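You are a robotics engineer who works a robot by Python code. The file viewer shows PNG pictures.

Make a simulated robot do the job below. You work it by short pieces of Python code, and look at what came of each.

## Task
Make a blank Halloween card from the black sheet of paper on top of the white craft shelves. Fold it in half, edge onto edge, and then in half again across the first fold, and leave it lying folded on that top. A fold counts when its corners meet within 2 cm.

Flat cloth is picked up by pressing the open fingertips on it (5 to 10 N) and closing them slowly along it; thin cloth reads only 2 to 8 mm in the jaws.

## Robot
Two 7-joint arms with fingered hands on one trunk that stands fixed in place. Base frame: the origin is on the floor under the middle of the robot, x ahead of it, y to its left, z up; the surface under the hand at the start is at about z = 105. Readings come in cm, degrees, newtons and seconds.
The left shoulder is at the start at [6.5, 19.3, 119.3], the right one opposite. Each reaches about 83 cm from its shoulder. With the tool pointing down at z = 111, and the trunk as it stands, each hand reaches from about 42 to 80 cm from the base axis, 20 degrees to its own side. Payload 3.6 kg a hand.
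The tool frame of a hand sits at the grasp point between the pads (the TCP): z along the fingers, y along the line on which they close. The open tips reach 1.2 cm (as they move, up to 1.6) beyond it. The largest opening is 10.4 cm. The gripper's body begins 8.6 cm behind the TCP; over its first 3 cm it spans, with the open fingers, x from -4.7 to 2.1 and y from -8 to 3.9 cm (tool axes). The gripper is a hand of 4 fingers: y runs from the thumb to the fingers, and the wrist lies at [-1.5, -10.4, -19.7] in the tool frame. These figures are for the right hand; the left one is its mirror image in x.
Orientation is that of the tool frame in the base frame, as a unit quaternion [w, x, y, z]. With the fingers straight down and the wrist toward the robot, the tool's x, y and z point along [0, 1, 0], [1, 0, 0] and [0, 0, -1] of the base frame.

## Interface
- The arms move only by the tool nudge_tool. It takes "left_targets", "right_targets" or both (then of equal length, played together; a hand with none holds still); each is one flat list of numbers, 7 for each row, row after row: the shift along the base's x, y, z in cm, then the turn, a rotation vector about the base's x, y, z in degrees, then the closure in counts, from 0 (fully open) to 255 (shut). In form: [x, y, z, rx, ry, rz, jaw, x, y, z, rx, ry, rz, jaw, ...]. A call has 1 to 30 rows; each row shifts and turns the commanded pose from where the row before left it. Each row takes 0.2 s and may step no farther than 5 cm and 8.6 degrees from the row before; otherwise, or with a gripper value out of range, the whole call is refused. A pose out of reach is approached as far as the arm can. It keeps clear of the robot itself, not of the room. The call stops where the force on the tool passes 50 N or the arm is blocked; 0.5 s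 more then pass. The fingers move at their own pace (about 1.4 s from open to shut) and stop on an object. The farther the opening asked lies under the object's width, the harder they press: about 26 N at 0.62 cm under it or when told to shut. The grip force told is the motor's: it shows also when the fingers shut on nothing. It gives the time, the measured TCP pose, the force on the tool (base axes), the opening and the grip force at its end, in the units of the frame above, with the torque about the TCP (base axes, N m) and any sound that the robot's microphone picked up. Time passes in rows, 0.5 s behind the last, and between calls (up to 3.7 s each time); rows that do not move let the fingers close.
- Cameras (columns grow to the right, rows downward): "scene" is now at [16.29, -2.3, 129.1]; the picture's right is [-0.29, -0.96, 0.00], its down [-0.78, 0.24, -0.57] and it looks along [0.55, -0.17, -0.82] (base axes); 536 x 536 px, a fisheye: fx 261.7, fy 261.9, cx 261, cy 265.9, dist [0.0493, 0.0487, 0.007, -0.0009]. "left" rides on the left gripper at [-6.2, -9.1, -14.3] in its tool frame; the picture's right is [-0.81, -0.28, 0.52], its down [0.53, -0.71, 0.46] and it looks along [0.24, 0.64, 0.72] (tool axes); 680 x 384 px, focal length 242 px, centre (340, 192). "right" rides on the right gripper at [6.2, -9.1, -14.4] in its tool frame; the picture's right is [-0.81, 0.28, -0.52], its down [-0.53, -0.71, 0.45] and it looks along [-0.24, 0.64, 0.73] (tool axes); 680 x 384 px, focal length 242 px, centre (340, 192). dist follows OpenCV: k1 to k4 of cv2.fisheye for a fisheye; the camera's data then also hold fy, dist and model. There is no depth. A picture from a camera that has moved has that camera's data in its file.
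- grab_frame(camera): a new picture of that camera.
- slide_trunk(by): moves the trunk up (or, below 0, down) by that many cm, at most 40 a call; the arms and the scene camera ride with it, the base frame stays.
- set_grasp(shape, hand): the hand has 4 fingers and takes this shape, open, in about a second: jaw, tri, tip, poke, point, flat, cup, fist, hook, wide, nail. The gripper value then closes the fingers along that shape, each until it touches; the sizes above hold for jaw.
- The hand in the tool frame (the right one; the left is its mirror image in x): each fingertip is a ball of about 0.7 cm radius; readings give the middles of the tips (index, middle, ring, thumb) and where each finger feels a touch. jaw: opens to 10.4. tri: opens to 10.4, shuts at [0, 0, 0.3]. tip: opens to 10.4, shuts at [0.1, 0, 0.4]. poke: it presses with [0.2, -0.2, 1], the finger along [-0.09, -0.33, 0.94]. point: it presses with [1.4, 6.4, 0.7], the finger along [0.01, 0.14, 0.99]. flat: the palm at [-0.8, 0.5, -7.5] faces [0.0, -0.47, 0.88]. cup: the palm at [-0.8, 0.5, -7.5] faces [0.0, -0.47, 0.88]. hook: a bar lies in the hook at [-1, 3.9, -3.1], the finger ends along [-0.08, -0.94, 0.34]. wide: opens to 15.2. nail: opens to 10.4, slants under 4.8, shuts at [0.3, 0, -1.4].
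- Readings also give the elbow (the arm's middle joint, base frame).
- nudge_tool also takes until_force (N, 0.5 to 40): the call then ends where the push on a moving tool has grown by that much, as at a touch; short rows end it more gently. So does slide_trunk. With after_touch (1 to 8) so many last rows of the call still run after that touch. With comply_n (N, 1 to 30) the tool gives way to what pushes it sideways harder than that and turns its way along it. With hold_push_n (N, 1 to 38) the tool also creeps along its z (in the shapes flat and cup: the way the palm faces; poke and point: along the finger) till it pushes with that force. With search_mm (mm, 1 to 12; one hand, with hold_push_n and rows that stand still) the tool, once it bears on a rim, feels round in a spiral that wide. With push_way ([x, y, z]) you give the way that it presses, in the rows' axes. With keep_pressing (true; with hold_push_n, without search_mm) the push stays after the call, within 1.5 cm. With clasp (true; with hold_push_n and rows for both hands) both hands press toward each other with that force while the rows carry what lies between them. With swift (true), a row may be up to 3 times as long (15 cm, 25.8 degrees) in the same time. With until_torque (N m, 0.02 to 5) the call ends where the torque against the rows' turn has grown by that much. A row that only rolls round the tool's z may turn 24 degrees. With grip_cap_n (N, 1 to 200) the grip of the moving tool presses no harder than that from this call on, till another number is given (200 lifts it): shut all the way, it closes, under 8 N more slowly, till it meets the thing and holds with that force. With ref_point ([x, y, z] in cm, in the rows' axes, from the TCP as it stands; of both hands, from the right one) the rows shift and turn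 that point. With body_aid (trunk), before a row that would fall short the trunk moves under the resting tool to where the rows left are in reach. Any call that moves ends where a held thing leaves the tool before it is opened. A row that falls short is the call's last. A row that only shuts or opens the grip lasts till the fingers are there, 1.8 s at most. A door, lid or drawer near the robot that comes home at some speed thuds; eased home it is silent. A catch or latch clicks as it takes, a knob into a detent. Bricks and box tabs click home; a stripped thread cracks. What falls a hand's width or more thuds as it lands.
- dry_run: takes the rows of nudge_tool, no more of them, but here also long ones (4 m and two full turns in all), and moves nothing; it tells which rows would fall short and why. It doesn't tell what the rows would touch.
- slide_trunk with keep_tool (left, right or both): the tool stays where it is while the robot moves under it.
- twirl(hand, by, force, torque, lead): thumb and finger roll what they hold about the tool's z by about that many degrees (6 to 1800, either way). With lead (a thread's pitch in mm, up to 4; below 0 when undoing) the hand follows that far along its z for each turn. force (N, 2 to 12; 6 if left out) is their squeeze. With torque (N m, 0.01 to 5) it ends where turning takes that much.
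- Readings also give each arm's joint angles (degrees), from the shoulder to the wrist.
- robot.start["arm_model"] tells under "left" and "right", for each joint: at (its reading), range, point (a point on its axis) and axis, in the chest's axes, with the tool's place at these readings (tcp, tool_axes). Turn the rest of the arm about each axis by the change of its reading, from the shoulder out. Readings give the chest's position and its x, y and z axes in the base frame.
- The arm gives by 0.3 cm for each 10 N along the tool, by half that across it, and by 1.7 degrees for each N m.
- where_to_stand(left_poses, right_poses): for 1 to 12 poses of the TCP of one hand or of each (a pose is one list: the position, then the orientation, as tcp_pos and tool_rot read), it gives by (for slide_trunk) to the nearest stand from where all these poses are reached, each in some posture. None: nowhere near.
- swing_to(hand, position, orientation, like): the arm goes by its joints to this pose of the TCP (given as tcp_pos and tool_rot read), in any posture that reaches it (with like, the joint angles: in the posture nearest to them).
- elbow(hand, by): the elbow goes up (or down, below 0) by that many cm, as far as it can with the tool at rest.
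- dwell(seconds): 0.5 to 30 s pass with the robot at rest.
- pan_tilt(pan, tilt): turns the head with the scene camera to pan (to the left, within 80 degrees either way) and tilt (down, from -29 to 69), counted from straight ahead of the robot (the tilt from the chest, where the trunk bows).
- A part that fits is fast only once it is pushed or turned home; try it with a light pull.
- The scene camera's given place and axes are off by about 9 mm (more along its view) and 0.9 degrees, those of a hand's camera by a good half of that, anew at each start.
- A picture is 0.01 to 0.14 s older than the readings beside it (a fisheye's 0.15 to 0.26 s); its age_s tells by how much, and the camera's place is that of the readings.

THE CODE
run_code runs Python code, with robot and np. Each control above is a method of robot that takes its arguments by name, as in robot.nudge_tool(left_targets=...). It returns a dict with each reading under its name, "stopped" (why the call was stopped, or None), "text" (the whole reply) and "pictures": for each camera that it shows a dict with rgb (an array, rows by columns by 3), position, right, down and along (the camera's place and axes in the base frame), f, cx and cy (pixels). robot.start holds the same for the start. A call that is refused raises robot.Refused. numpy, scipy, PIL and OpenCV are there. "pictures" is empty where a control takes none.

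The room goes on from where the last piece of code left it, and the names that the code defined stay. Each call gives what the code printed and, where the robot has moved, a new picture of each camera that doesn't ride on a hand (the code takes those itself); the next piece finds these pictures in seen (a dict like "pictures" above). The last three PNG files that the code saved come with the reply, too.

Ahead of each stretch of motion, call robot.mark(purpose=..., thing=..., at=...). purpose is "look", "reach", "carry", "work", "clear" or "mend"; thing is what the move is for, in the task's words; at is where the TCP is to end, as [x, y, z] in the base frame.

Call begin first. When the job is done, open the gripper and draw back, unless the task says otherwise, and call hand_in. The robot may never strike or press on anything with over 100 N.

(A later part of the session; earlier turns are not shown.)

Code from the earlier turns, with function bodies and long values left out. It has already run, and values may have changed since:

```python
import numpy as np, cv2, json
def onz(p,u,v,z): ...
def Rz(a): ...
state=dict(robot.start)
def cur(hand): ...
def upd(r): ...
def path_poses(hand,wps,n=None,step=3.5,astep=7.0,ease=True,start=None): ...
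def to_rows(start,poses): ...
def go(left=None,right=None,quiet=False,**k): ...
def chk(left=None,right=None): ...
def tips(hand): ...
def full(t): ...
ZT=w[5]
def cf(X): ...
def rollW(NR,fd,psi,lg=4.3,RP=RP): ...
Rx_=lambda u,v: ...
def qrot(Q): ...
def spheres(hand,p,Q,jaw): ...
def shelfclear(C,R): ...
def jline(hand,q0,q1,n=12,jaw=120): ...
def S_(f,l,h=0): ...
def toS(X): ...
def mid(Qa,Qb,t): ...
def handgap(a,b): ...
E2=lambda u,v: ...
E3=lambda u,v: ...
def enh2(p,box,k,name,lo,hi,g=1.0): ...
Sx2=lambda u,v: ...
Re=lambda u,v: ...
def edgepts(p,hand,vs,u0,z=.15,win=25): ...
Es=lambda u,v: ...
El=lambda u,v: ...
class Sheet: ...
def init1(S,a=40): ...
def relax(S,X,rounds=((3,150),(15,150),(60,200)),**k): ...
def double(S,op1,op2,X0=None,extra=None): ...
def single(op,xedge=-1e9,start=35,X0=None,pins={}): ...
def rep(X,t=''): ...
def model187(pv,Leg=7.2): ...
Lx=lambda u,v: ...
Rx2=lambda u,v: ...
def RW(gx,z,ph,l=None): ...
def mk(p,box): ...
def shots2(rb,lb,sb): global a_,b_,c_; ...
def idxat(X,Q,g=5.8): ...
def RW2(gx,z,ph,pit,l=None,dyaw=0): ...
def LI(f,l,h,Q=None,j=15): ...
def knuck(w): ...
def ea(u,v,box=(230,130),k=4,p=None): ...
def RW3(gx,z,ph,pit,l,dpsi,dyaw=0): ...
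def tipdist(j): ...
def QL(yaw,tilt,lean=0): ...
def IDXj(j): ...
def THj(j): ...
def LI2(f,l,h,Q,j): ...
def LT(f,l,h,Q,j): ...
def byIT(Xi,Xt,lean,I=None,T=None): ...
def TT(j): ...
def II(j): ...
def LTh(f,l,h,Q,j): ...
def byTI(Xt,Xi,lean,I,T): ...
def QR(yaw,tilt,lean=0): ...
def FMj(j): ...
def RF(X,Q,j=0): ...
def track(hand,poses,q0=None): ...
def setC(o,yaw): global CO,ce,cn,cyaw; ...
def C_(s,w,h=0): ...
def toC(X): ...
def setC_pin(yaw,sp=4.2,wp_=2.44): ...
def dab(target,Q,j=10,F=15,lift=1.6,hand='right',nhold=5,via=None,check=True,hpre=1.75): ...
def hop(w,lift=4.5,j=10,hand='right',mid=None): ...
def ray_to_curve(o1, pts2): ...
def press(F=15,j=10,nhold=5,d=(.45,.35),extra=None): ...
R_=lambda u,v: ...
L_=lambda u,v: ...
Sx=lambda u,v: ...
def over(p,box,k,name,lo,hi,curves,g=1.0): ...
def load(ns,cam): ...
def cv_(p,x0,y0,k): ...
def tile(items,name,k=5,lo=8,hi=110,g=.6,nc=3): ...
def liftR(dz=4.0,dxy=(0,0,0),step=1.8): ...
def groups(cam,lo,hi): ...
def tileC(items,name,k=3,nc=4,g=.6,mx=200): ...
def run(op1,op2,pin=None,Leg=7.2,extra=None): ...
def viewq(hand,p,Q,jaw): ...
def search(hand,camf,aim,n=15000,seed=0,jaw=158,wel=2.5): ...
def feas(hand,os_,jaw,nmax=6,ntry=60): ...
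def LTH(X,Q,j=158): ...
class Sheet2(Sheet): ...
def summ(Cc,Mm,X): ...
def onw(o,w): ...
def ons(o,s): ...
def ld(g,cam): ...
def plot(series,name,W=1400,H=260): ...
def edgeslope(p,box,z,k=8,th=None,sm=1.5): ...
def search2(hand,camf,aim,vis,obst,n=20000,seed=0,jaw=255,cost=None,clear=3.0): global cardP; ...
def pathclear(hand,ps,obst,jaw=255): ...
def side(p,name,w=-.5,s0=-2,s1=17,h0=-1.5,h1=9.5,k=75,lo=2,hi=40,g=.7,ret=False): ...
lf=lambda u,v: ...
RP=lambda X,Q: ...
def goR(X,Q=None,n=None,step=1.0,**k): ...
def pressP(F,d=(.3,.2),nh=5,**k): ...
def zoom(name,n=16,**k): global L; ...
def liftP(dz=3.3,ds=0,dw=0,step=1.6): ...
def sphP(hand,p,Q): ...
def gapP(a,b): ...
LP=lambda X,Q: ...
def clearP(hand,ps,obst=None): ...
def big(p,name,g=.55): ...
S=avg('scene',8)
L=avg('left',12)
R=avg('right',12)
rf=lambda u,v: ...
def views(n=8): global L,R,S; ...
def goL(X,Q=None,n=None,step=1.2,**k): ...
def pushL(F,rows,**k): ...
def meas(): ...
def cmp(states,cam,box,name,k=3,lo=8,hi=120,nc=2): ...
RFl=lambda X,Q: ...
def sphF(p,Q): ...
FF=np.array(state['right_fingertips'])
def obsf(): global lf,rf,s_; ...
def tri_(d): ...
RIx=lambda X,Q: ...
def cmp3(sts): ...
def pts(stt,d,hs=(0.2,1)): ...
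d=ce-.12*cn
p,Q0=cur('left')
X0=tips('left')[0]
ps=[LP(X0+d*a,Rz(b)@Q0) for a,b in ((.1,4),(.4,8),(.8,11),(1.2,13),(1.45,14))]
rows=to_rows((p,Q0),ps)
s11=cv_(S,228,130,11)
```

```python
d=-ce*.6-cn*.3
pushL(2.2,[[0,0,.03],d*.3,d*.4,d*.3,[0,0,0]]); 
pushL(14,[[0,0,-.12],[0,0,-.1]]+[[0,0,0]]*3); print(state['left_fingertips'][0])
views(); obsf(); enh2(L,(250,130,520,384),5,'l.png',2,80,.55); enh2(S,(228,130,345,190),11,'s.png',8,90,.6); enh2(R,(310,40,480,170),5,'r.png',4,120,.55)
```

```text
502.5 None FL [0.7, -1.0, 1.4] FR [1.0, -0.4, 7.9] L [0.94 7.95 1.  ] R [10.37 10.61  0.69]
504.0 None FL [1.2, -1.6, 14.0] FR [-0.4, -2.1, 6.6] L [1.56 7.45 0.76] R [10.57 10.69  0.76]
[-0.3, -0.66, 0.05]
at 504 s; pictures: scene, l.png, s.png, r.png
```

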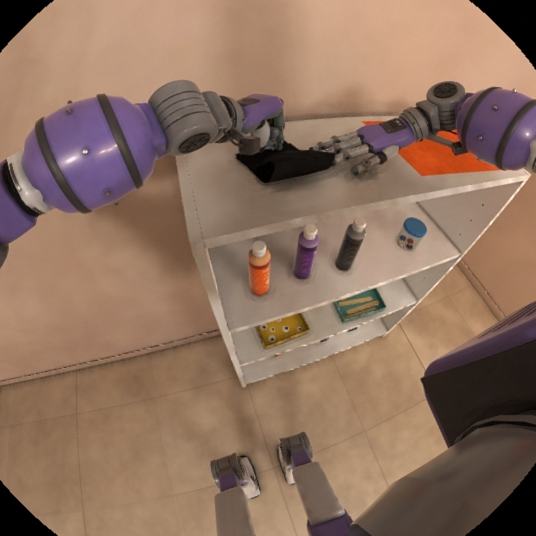

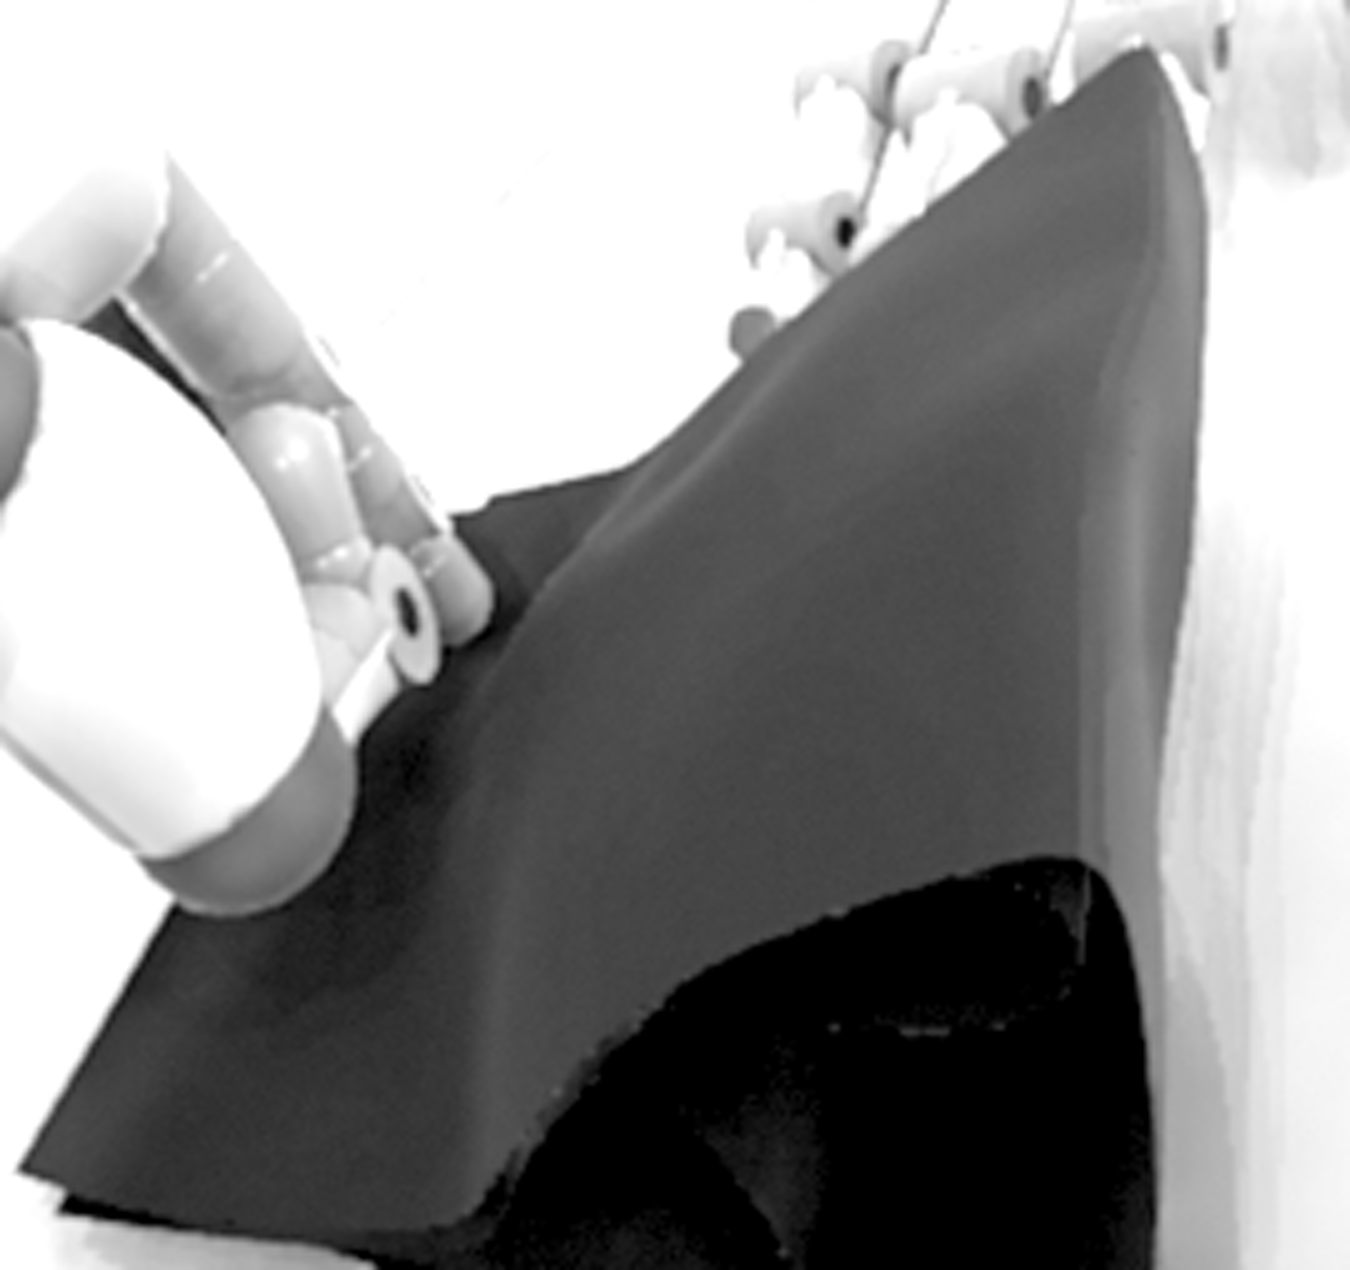

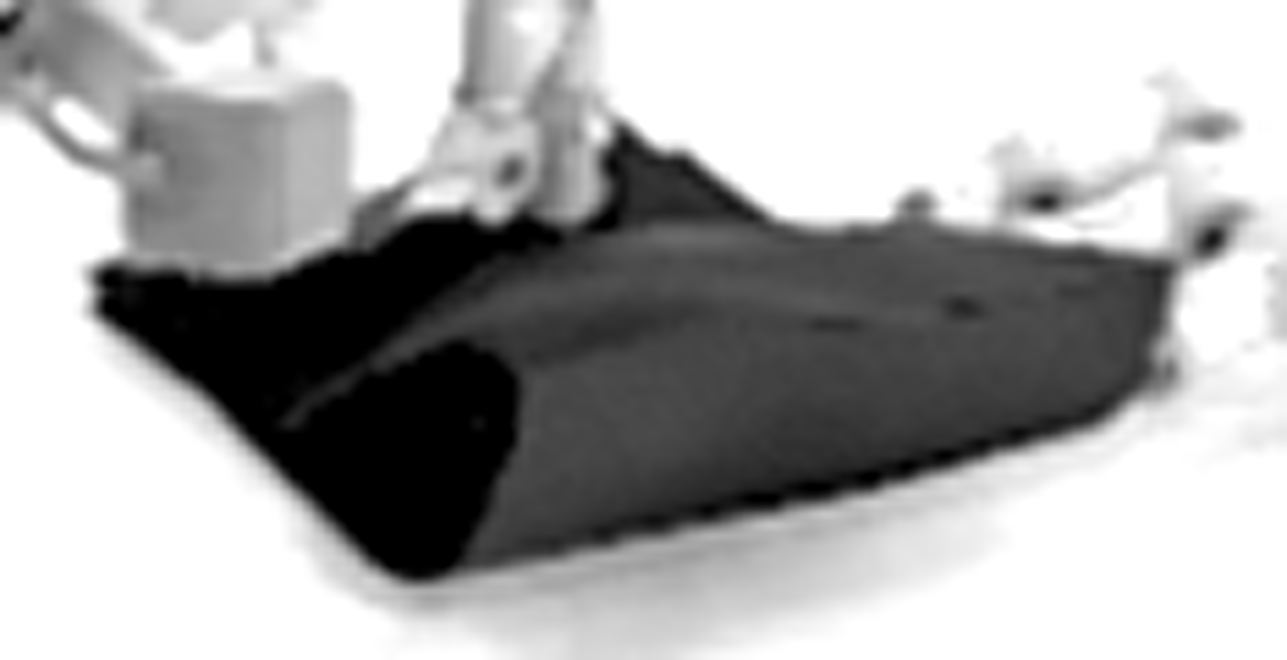

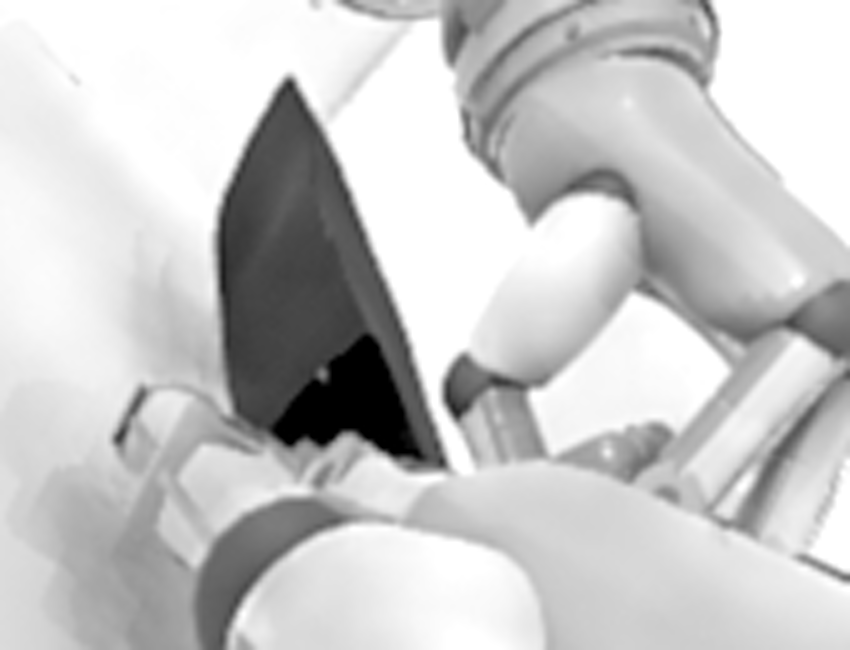

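```python
s11=cv_(S,228,130,11); l5=cv_(L,250,130,5)
tri_({'nose':(l5(1085,858),s11(490,345)),'apex':(l5(1148,46),s11(1174,262))})
for nm,ob in (('c3',l5(55,1216)),('c4',l5(15,1168)),('tfr S',s11(618,118)),('lfr S',s11(686,152)),('lfr L',l5(492,497))):
    print(nm,[toC(onz(*ob,ZT+h)) for h in (.2,.7,1.2)])
p,Q0=cur('right'); Qp=QR(80,20,0)
wr=[(p+[0,0,.7],Q0,0),(p+[0,0,1.0]-cn*1.5,Q0,0),(p+[0,0,2.2]-cn*3.3,Q0,0),(p+[0,0,8.5]-cn*2.5-ce*.5,Q0,0),(C_(11.5,15,6),Qp,0)]
st,ps=path_poses('right',wr,step=2.6); rows=to_rows((p-[0,0,.25],Q0),ps); print(len(rows),full(chk(right=rows)))
for x in ps: print(toC(x[0]+x[1]@FF[1]),toC(x[0]+x[1]@FF[3]),end=' | ')
```

```text
nose [ 44.91 -13.14 110.59] [12.38 -0.42  5.82] [0.09, 0.09]
apex [ 47.6  -24.58 108.62] [11.98 11.33  3.85] [0.08, 0.08]
c3 [array([ 0.05, -0.88,  0.2 ]), array([ 0.77, -1.  ,  0.7 ]), array([ 1.5 , -1.12,  1.2 ])]
c4 [array([-1.15, -0.6 ,  0.2 ]), array([-0.36, -0.73,  0.7 ]), array([ 0.43, -0.87,  1.2 ])]
tfr S [array([-0.92, 10.24,  0.2 ]), array([-0.11,  9.69,  0.7 ]), array([0.69, 9.15, 1.2 ])]
lfr S [array([ 0.71, 10.61,  0.2 ]), array([ 1.49, 10.05,  0.7 ]), array([2.26, 9.5 , 1.2 ])]
lfr L [array([ 0.21, 10.82,  0.2 ]), array([ 0.93, 10.08,  0.7 ]), array([1.65, 9.35, 1.2 ])]
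10 every row is in reach
[ 8.16 10.49  1.74] [14.68 14.51  2.36] | [ 8.16 12.31  2.14] [14.68 16.34  2.75] | [ 8.16 13.52  3.32] [14.68 17.54  3.94] | [ 8.26 13.39  5.44] [14.78 17.42  6.06] | [ 8.47 13.09  7.94] [14.99 17.12  8.56] | [ 8.64 12.69  9.51] [15.16 16.69 10.13] | [ 8.33 11.76 10.38] [14.95 15.6  11.07] | [ 7.92 10.12 11.  ] [14.62 13.79 11.76] | [ 7.51  8.28 11.36] [14.28 11.82 12.18] | [ 7.17  6.68 11.48] [13.99 10.1  12.35] |
at 504 s; pictures: scene
```

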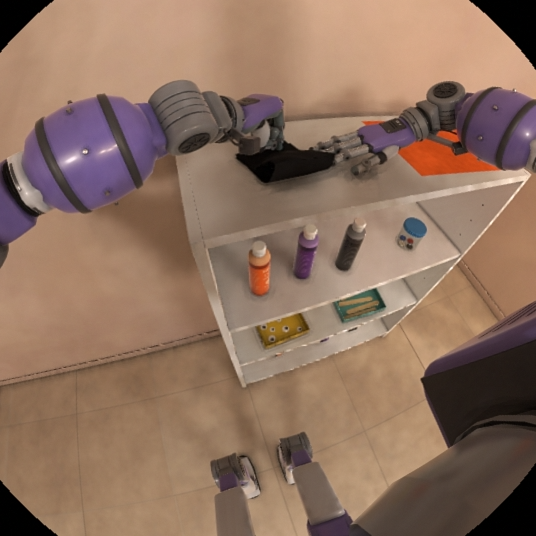

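```python
wr=[(p+[0,0,.55],Q0,0),(p+[0,0,.8]-cn*1.5,Q0,0),(p+[0,0,1.8]-cn*3.4,Q0,0),(p+[0,0,8.3]-cn*2.5-ce*.8,Q0,0),(C_(12.3,14.8,6),Qp,0)]
st,ps=path_poses('right',wr,step=2.3); rows=to_rows((p-[0,0,.25],Q0),ps)
robot.mark(purpose='reach',thing='second fold of the black sheet',at=[float(x) for x in RP(C_(11.5,10,4.6),Qp)[0].round(1)])
r=go(right=rows); r=upd(robot.set_grasp(shape='poke',hand='right')); print(state['right_fingertips'][0],toC(tips('right')[0]),toC(tips('left')[0]),state['left_contact_force'])
views(); enh2(S,(228,110,370,200),8,'s.png',8,120,.6)
```

```text
t 507.4 stopped None
  right [48.04, -28.07, 110.65] [0.011, 0.083, 0.984, 0.16] F [0.1, 0.4, -0.5] gap 9.59 0.1 q [-38.5, 108.7, 70.3, 85.2, 149.7, -74.7, -72.5]
   > right joints allow a turn about the tool's z of: [240.0, -100.0]
[0.18, 0.42, 0.36] [12.23 14.3   5.67] [1.54 7.43 0.74] [0.5, -3.3, 13.4]
at 508 s; pictures: scene, r.png, l.png, s.png
```

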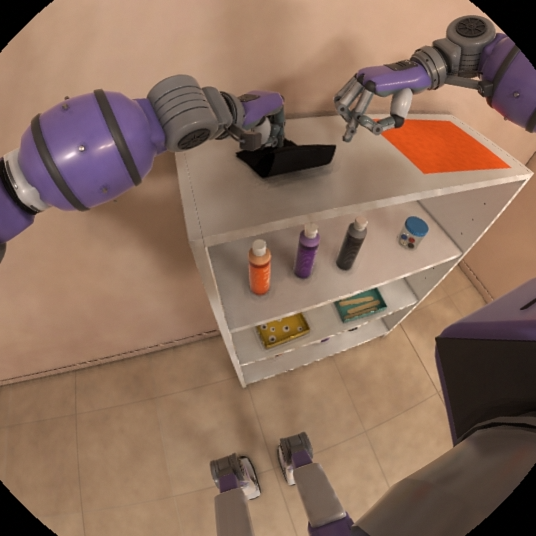

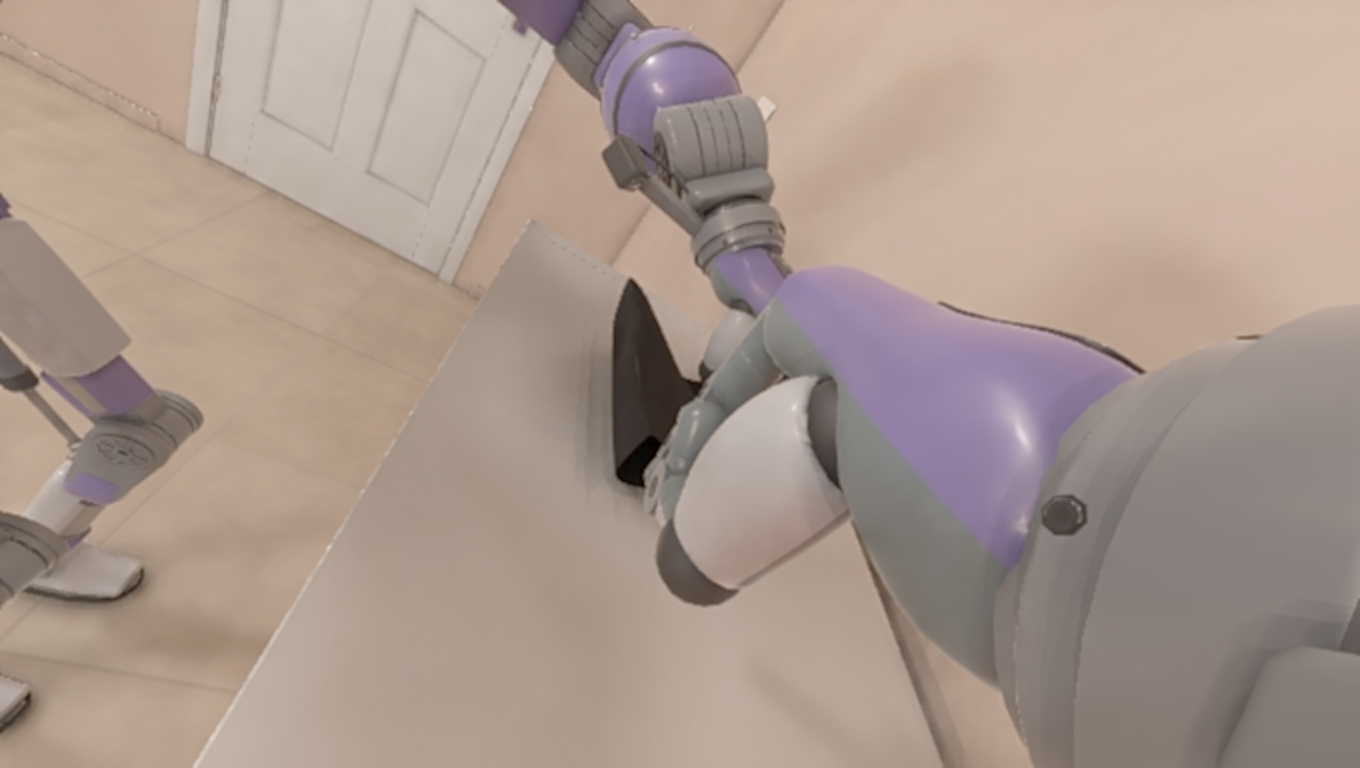

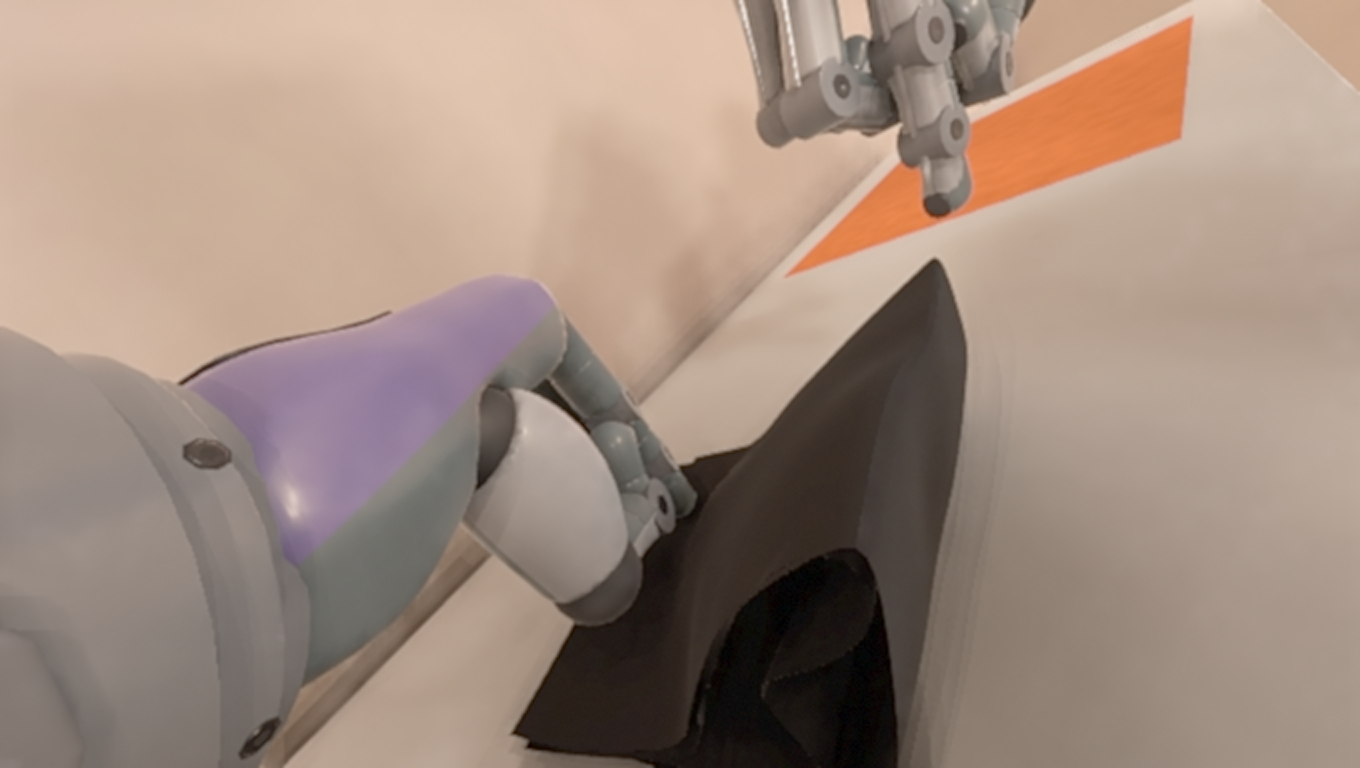

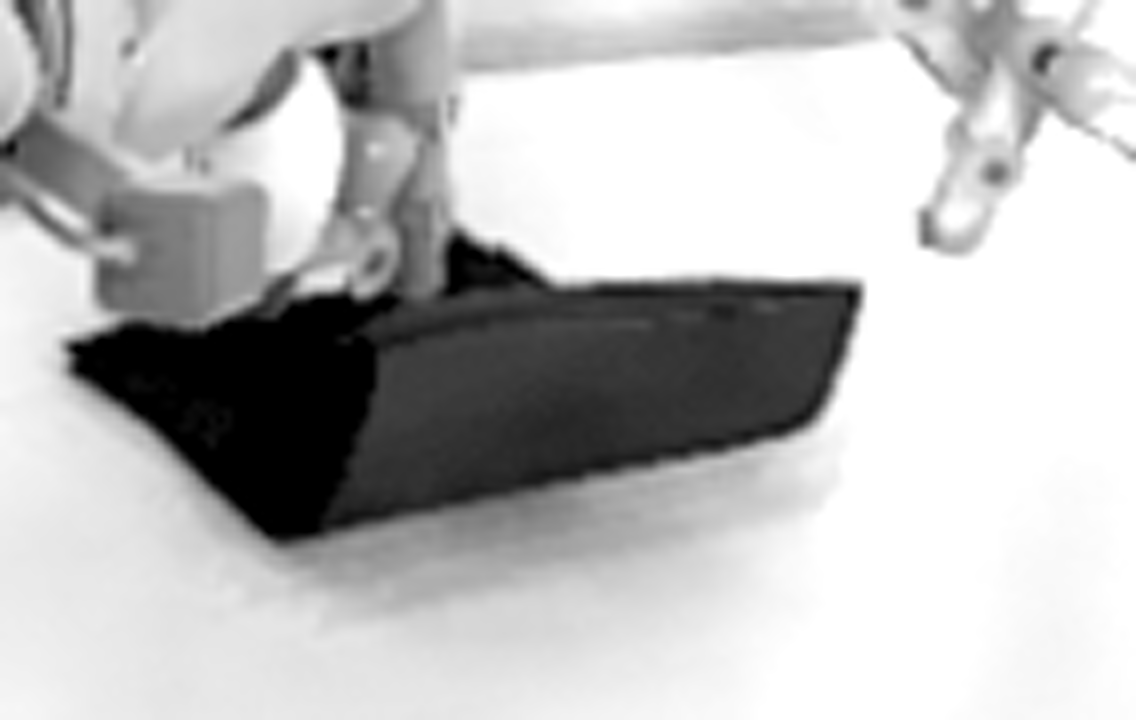

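```python
obsf(); s8=cv_(S,228,110,8)
tri_({'nose':(lf(855,548),s8(365,342),rf(632,277)),'apex':(lf(936,257),s8(865,283),rf(651,434)),'foot':(lf(968,350),s8(815,425),rf(618,478))})
FTP=np.array([.22,.38,.40])
enh2(R,(295,130,365,255),8,'a.png',4,120,.55)
```

```text
nose [ 45.79 -13.5  110.78] [11.59  0.1   6.01] [0.1, 0.09, 0.03]
apex [ 48.03 -24.53 109.44] [11.56 11.36  4.67] [0.07, 0.13, 0.07]
foot [ 48.27 -24.4  106.17] [11.3  11.28  1.4 ] [0.27, 0.3, 0.08]
at 508 s; pictures: a.png
```

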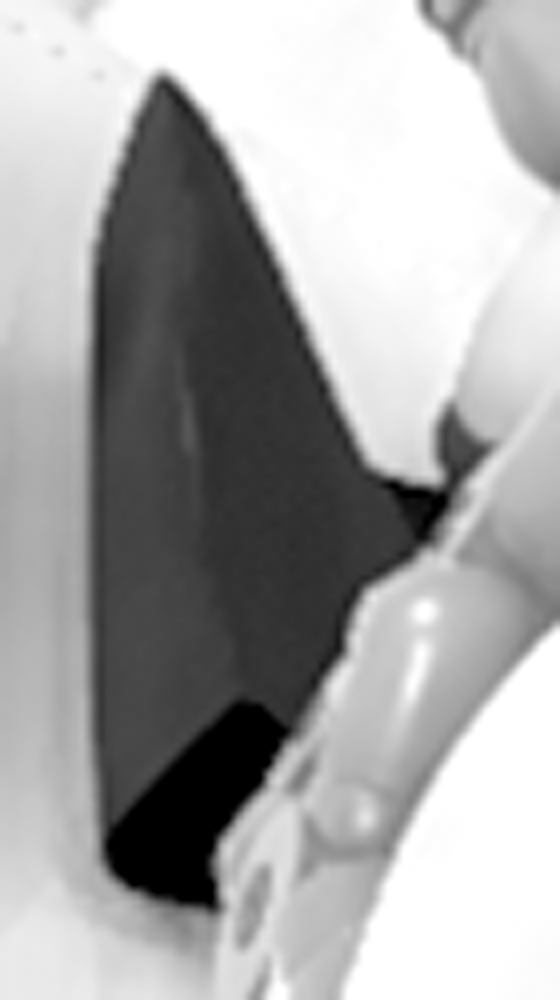

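```python
wr=[RP(C_(10.9,11.3,6.4),Qp),RP(C_(10.7,10.0,5.5),Qp),RP(C_(11.4,10,4.0),Qp),RP(C_(11.9,10,2.9),Qp)]
st,ps=path_poses('right',wr,step=1.4); rows=to_rows(st,ps)
robot.mark(purpose='work',thing='second fold of the black sheet',at=[float(x) for x in RP(C_(12.3,10,1.0),Qp)[0].round(1)])
r=go(right=rows,quiet=True); print(r['stopped'],toC(tips('right')[0]),state['right_contact_force'],toC(tips('left')[0]))
def v3():
    views(); obsf(); enh2(S,(228,110,370,200),8,'s.png',8,120,.6); enh2(L,(250,110,560,384),4,'l.png',2,110,.55); enh2(R,(230,90,400,330),4,'r.png',4,140,.55)
v3()
```

```text
None [11.91 10.34  2.72] [1.8, 0.3, 1.2] [1.54 7.42 0.75]
at 510 s; pictures: scene, s.png, l.png, r.png
```

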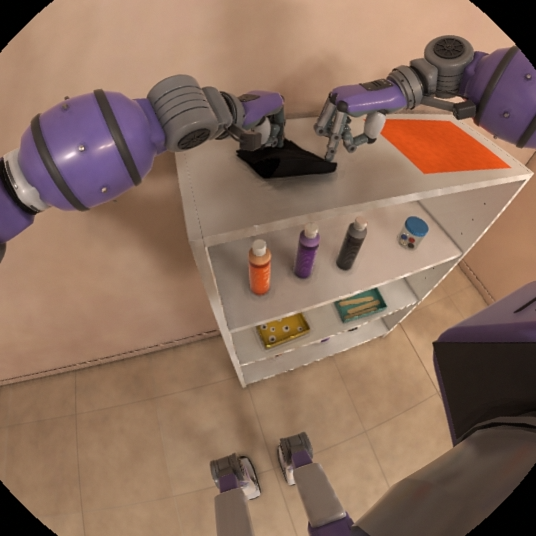

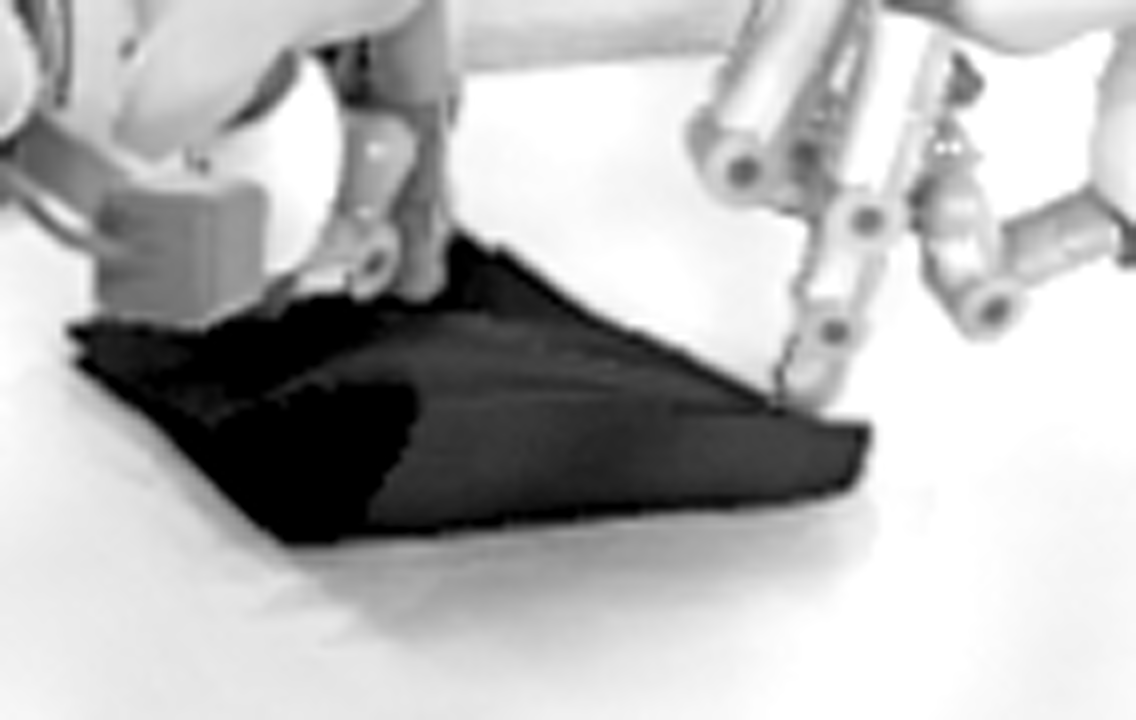

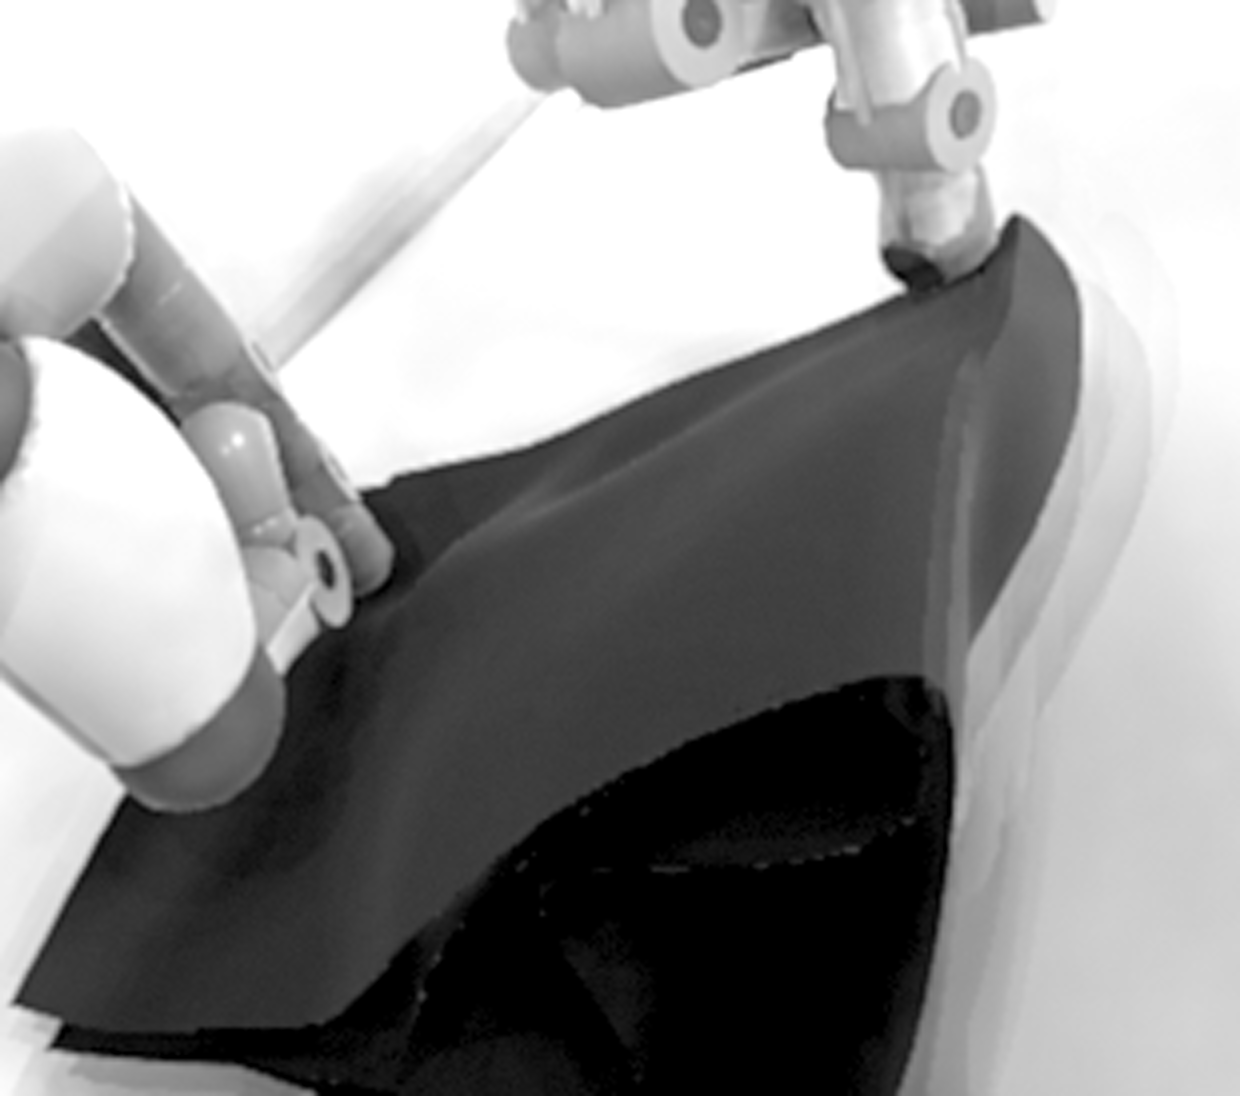

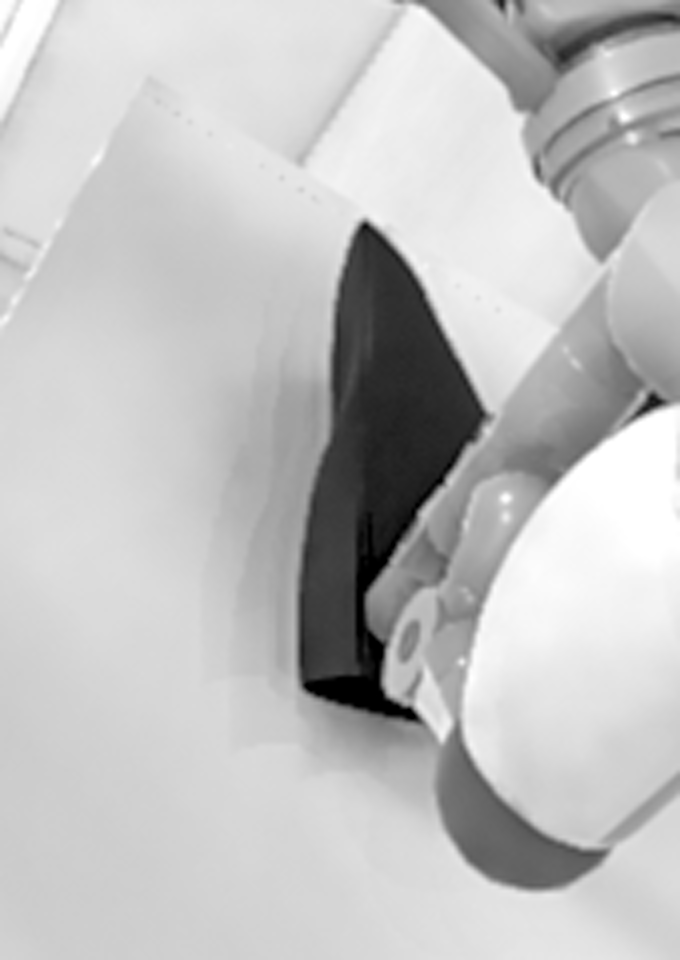

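```python
goR(C_(12.3,9.9,1.35),step=.8); print(toC(tips('right')[0]),state['right_contact_force'])
pressP(15,d=(.3,.25),nh=4); print(toC(tips('left')[0])); v3()
```

```text
[12.26 10.05  1.67] [3.5, 0.8, 2.8]
512.9 None [1.6, 1.78, 12.11] [1.2, -1.7, 14.7] [12.33 10.23  1.02]
[1.59 7.27 0.84]
at 513 s; pictures: scene, s.png, l.png, r.png
```

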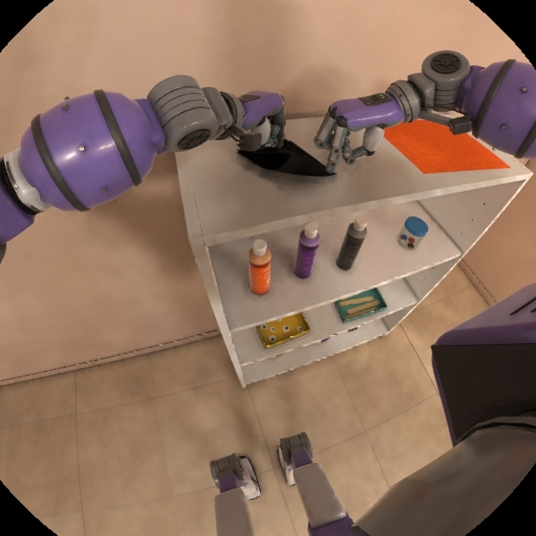

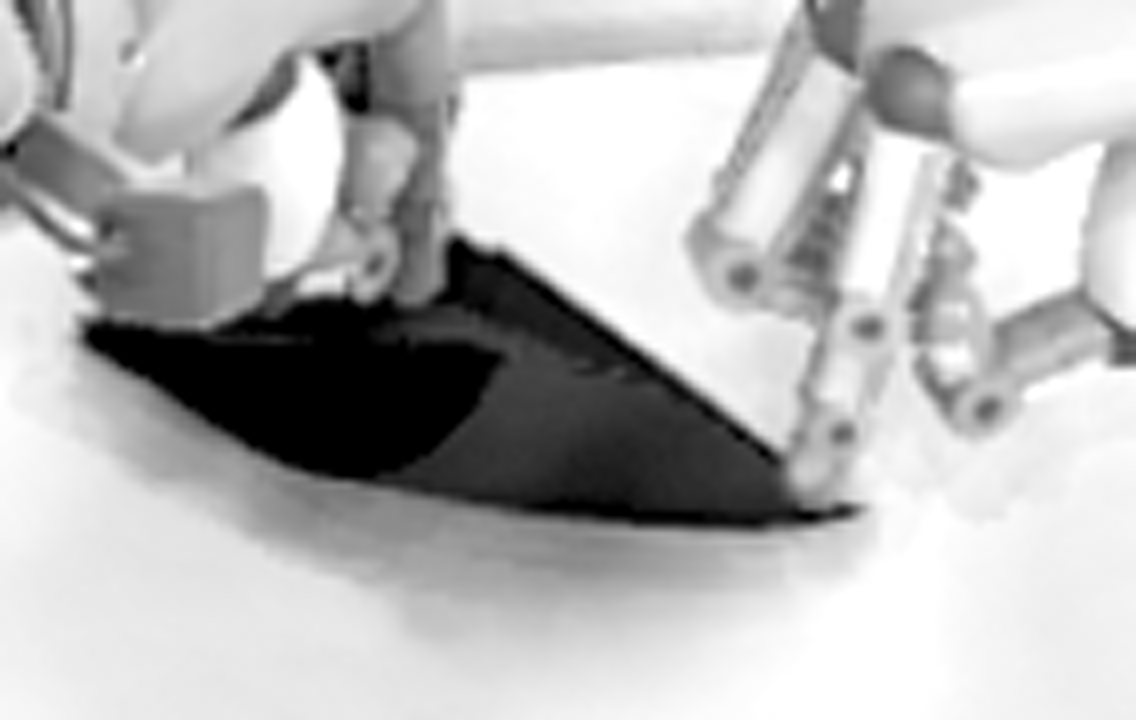

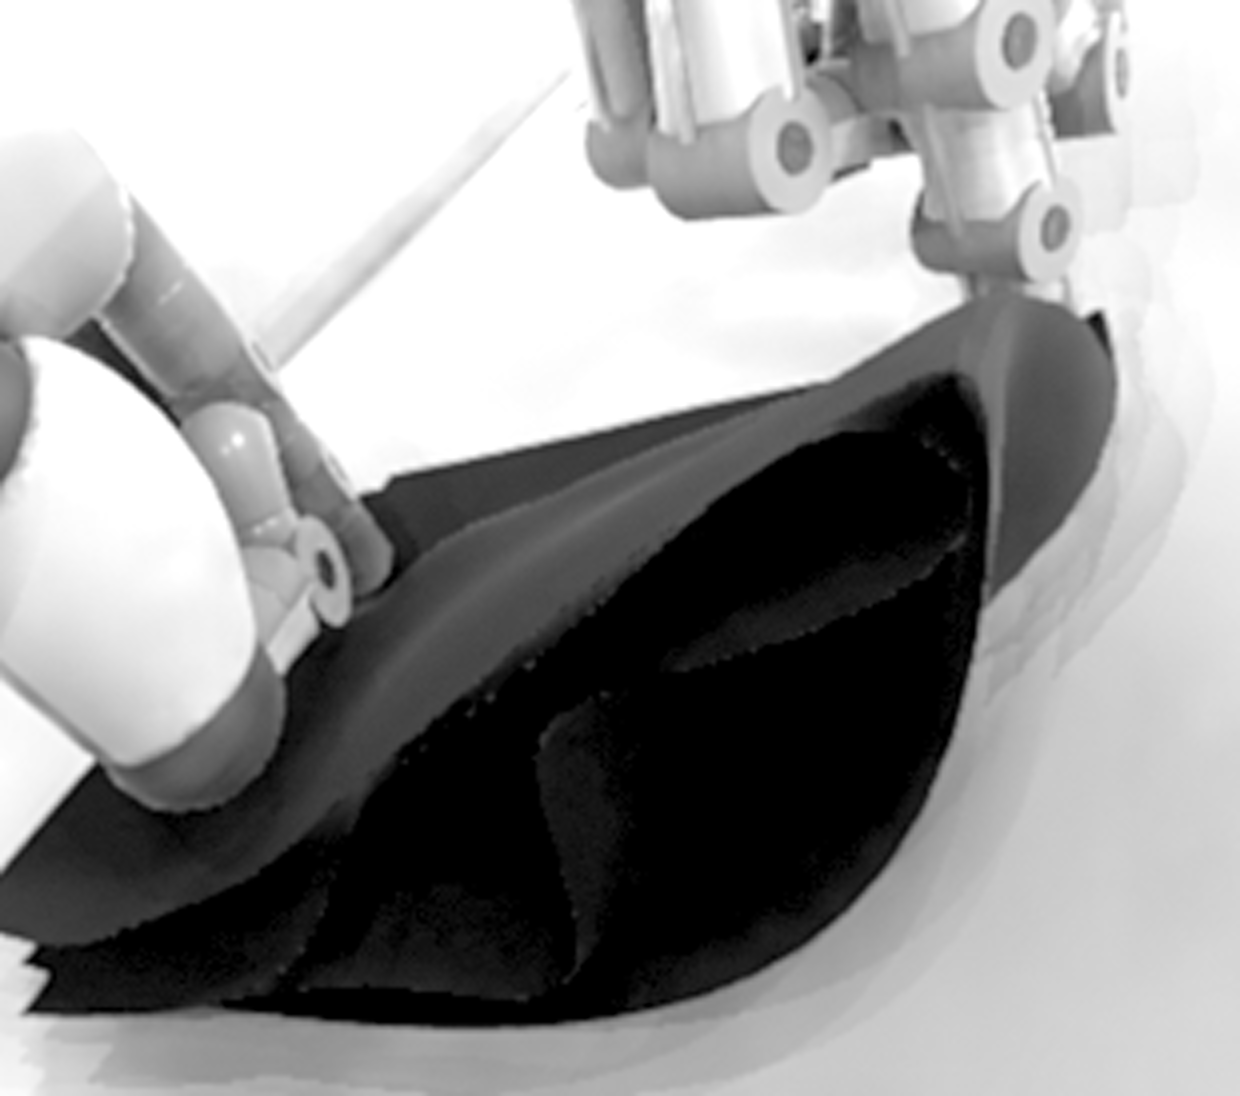

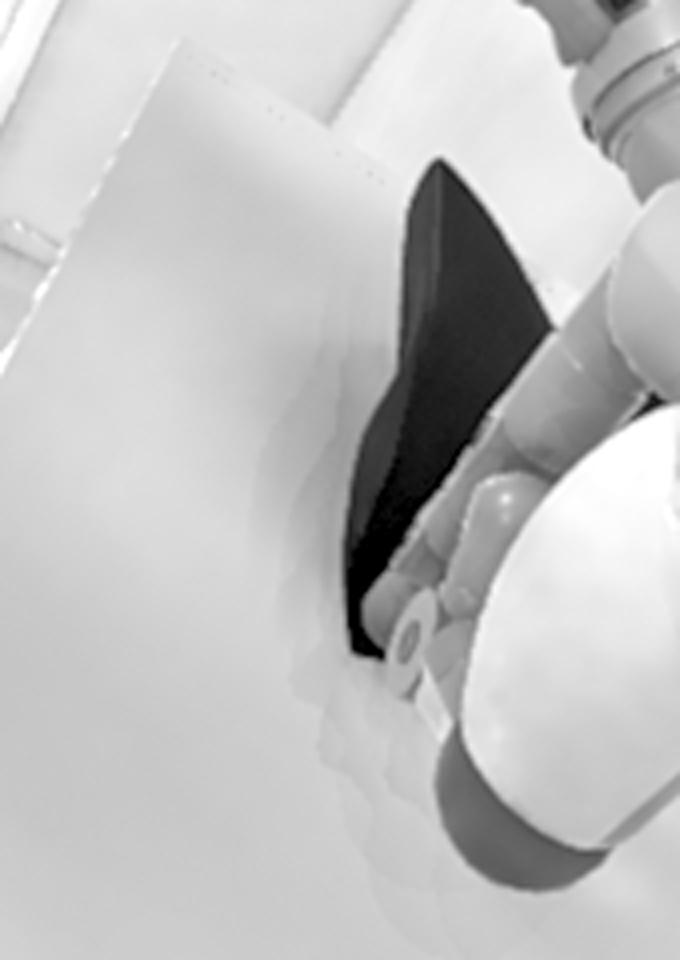

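```python
p,Qc=cur('right')
wr=[(p+[0,0,3.0],Qc,0),RP(C_(11.8,9.0,5.6),Qp),RP(C_(11.5,7.5,6.2),Qp)]
st,ps=path_poses('right',wr,step=1.8); r=go(right=to_rows((p-[0,0,.4],Qc),ps),quiet=True); print(toC(tips('right')[0]),toC(tips('left')[0])); v3()
```

```text
[11.97  8.11  5.76] [1.66 7.34 0.83]
at 515 s; pictures: scene, s.png, l.png, r.png
```

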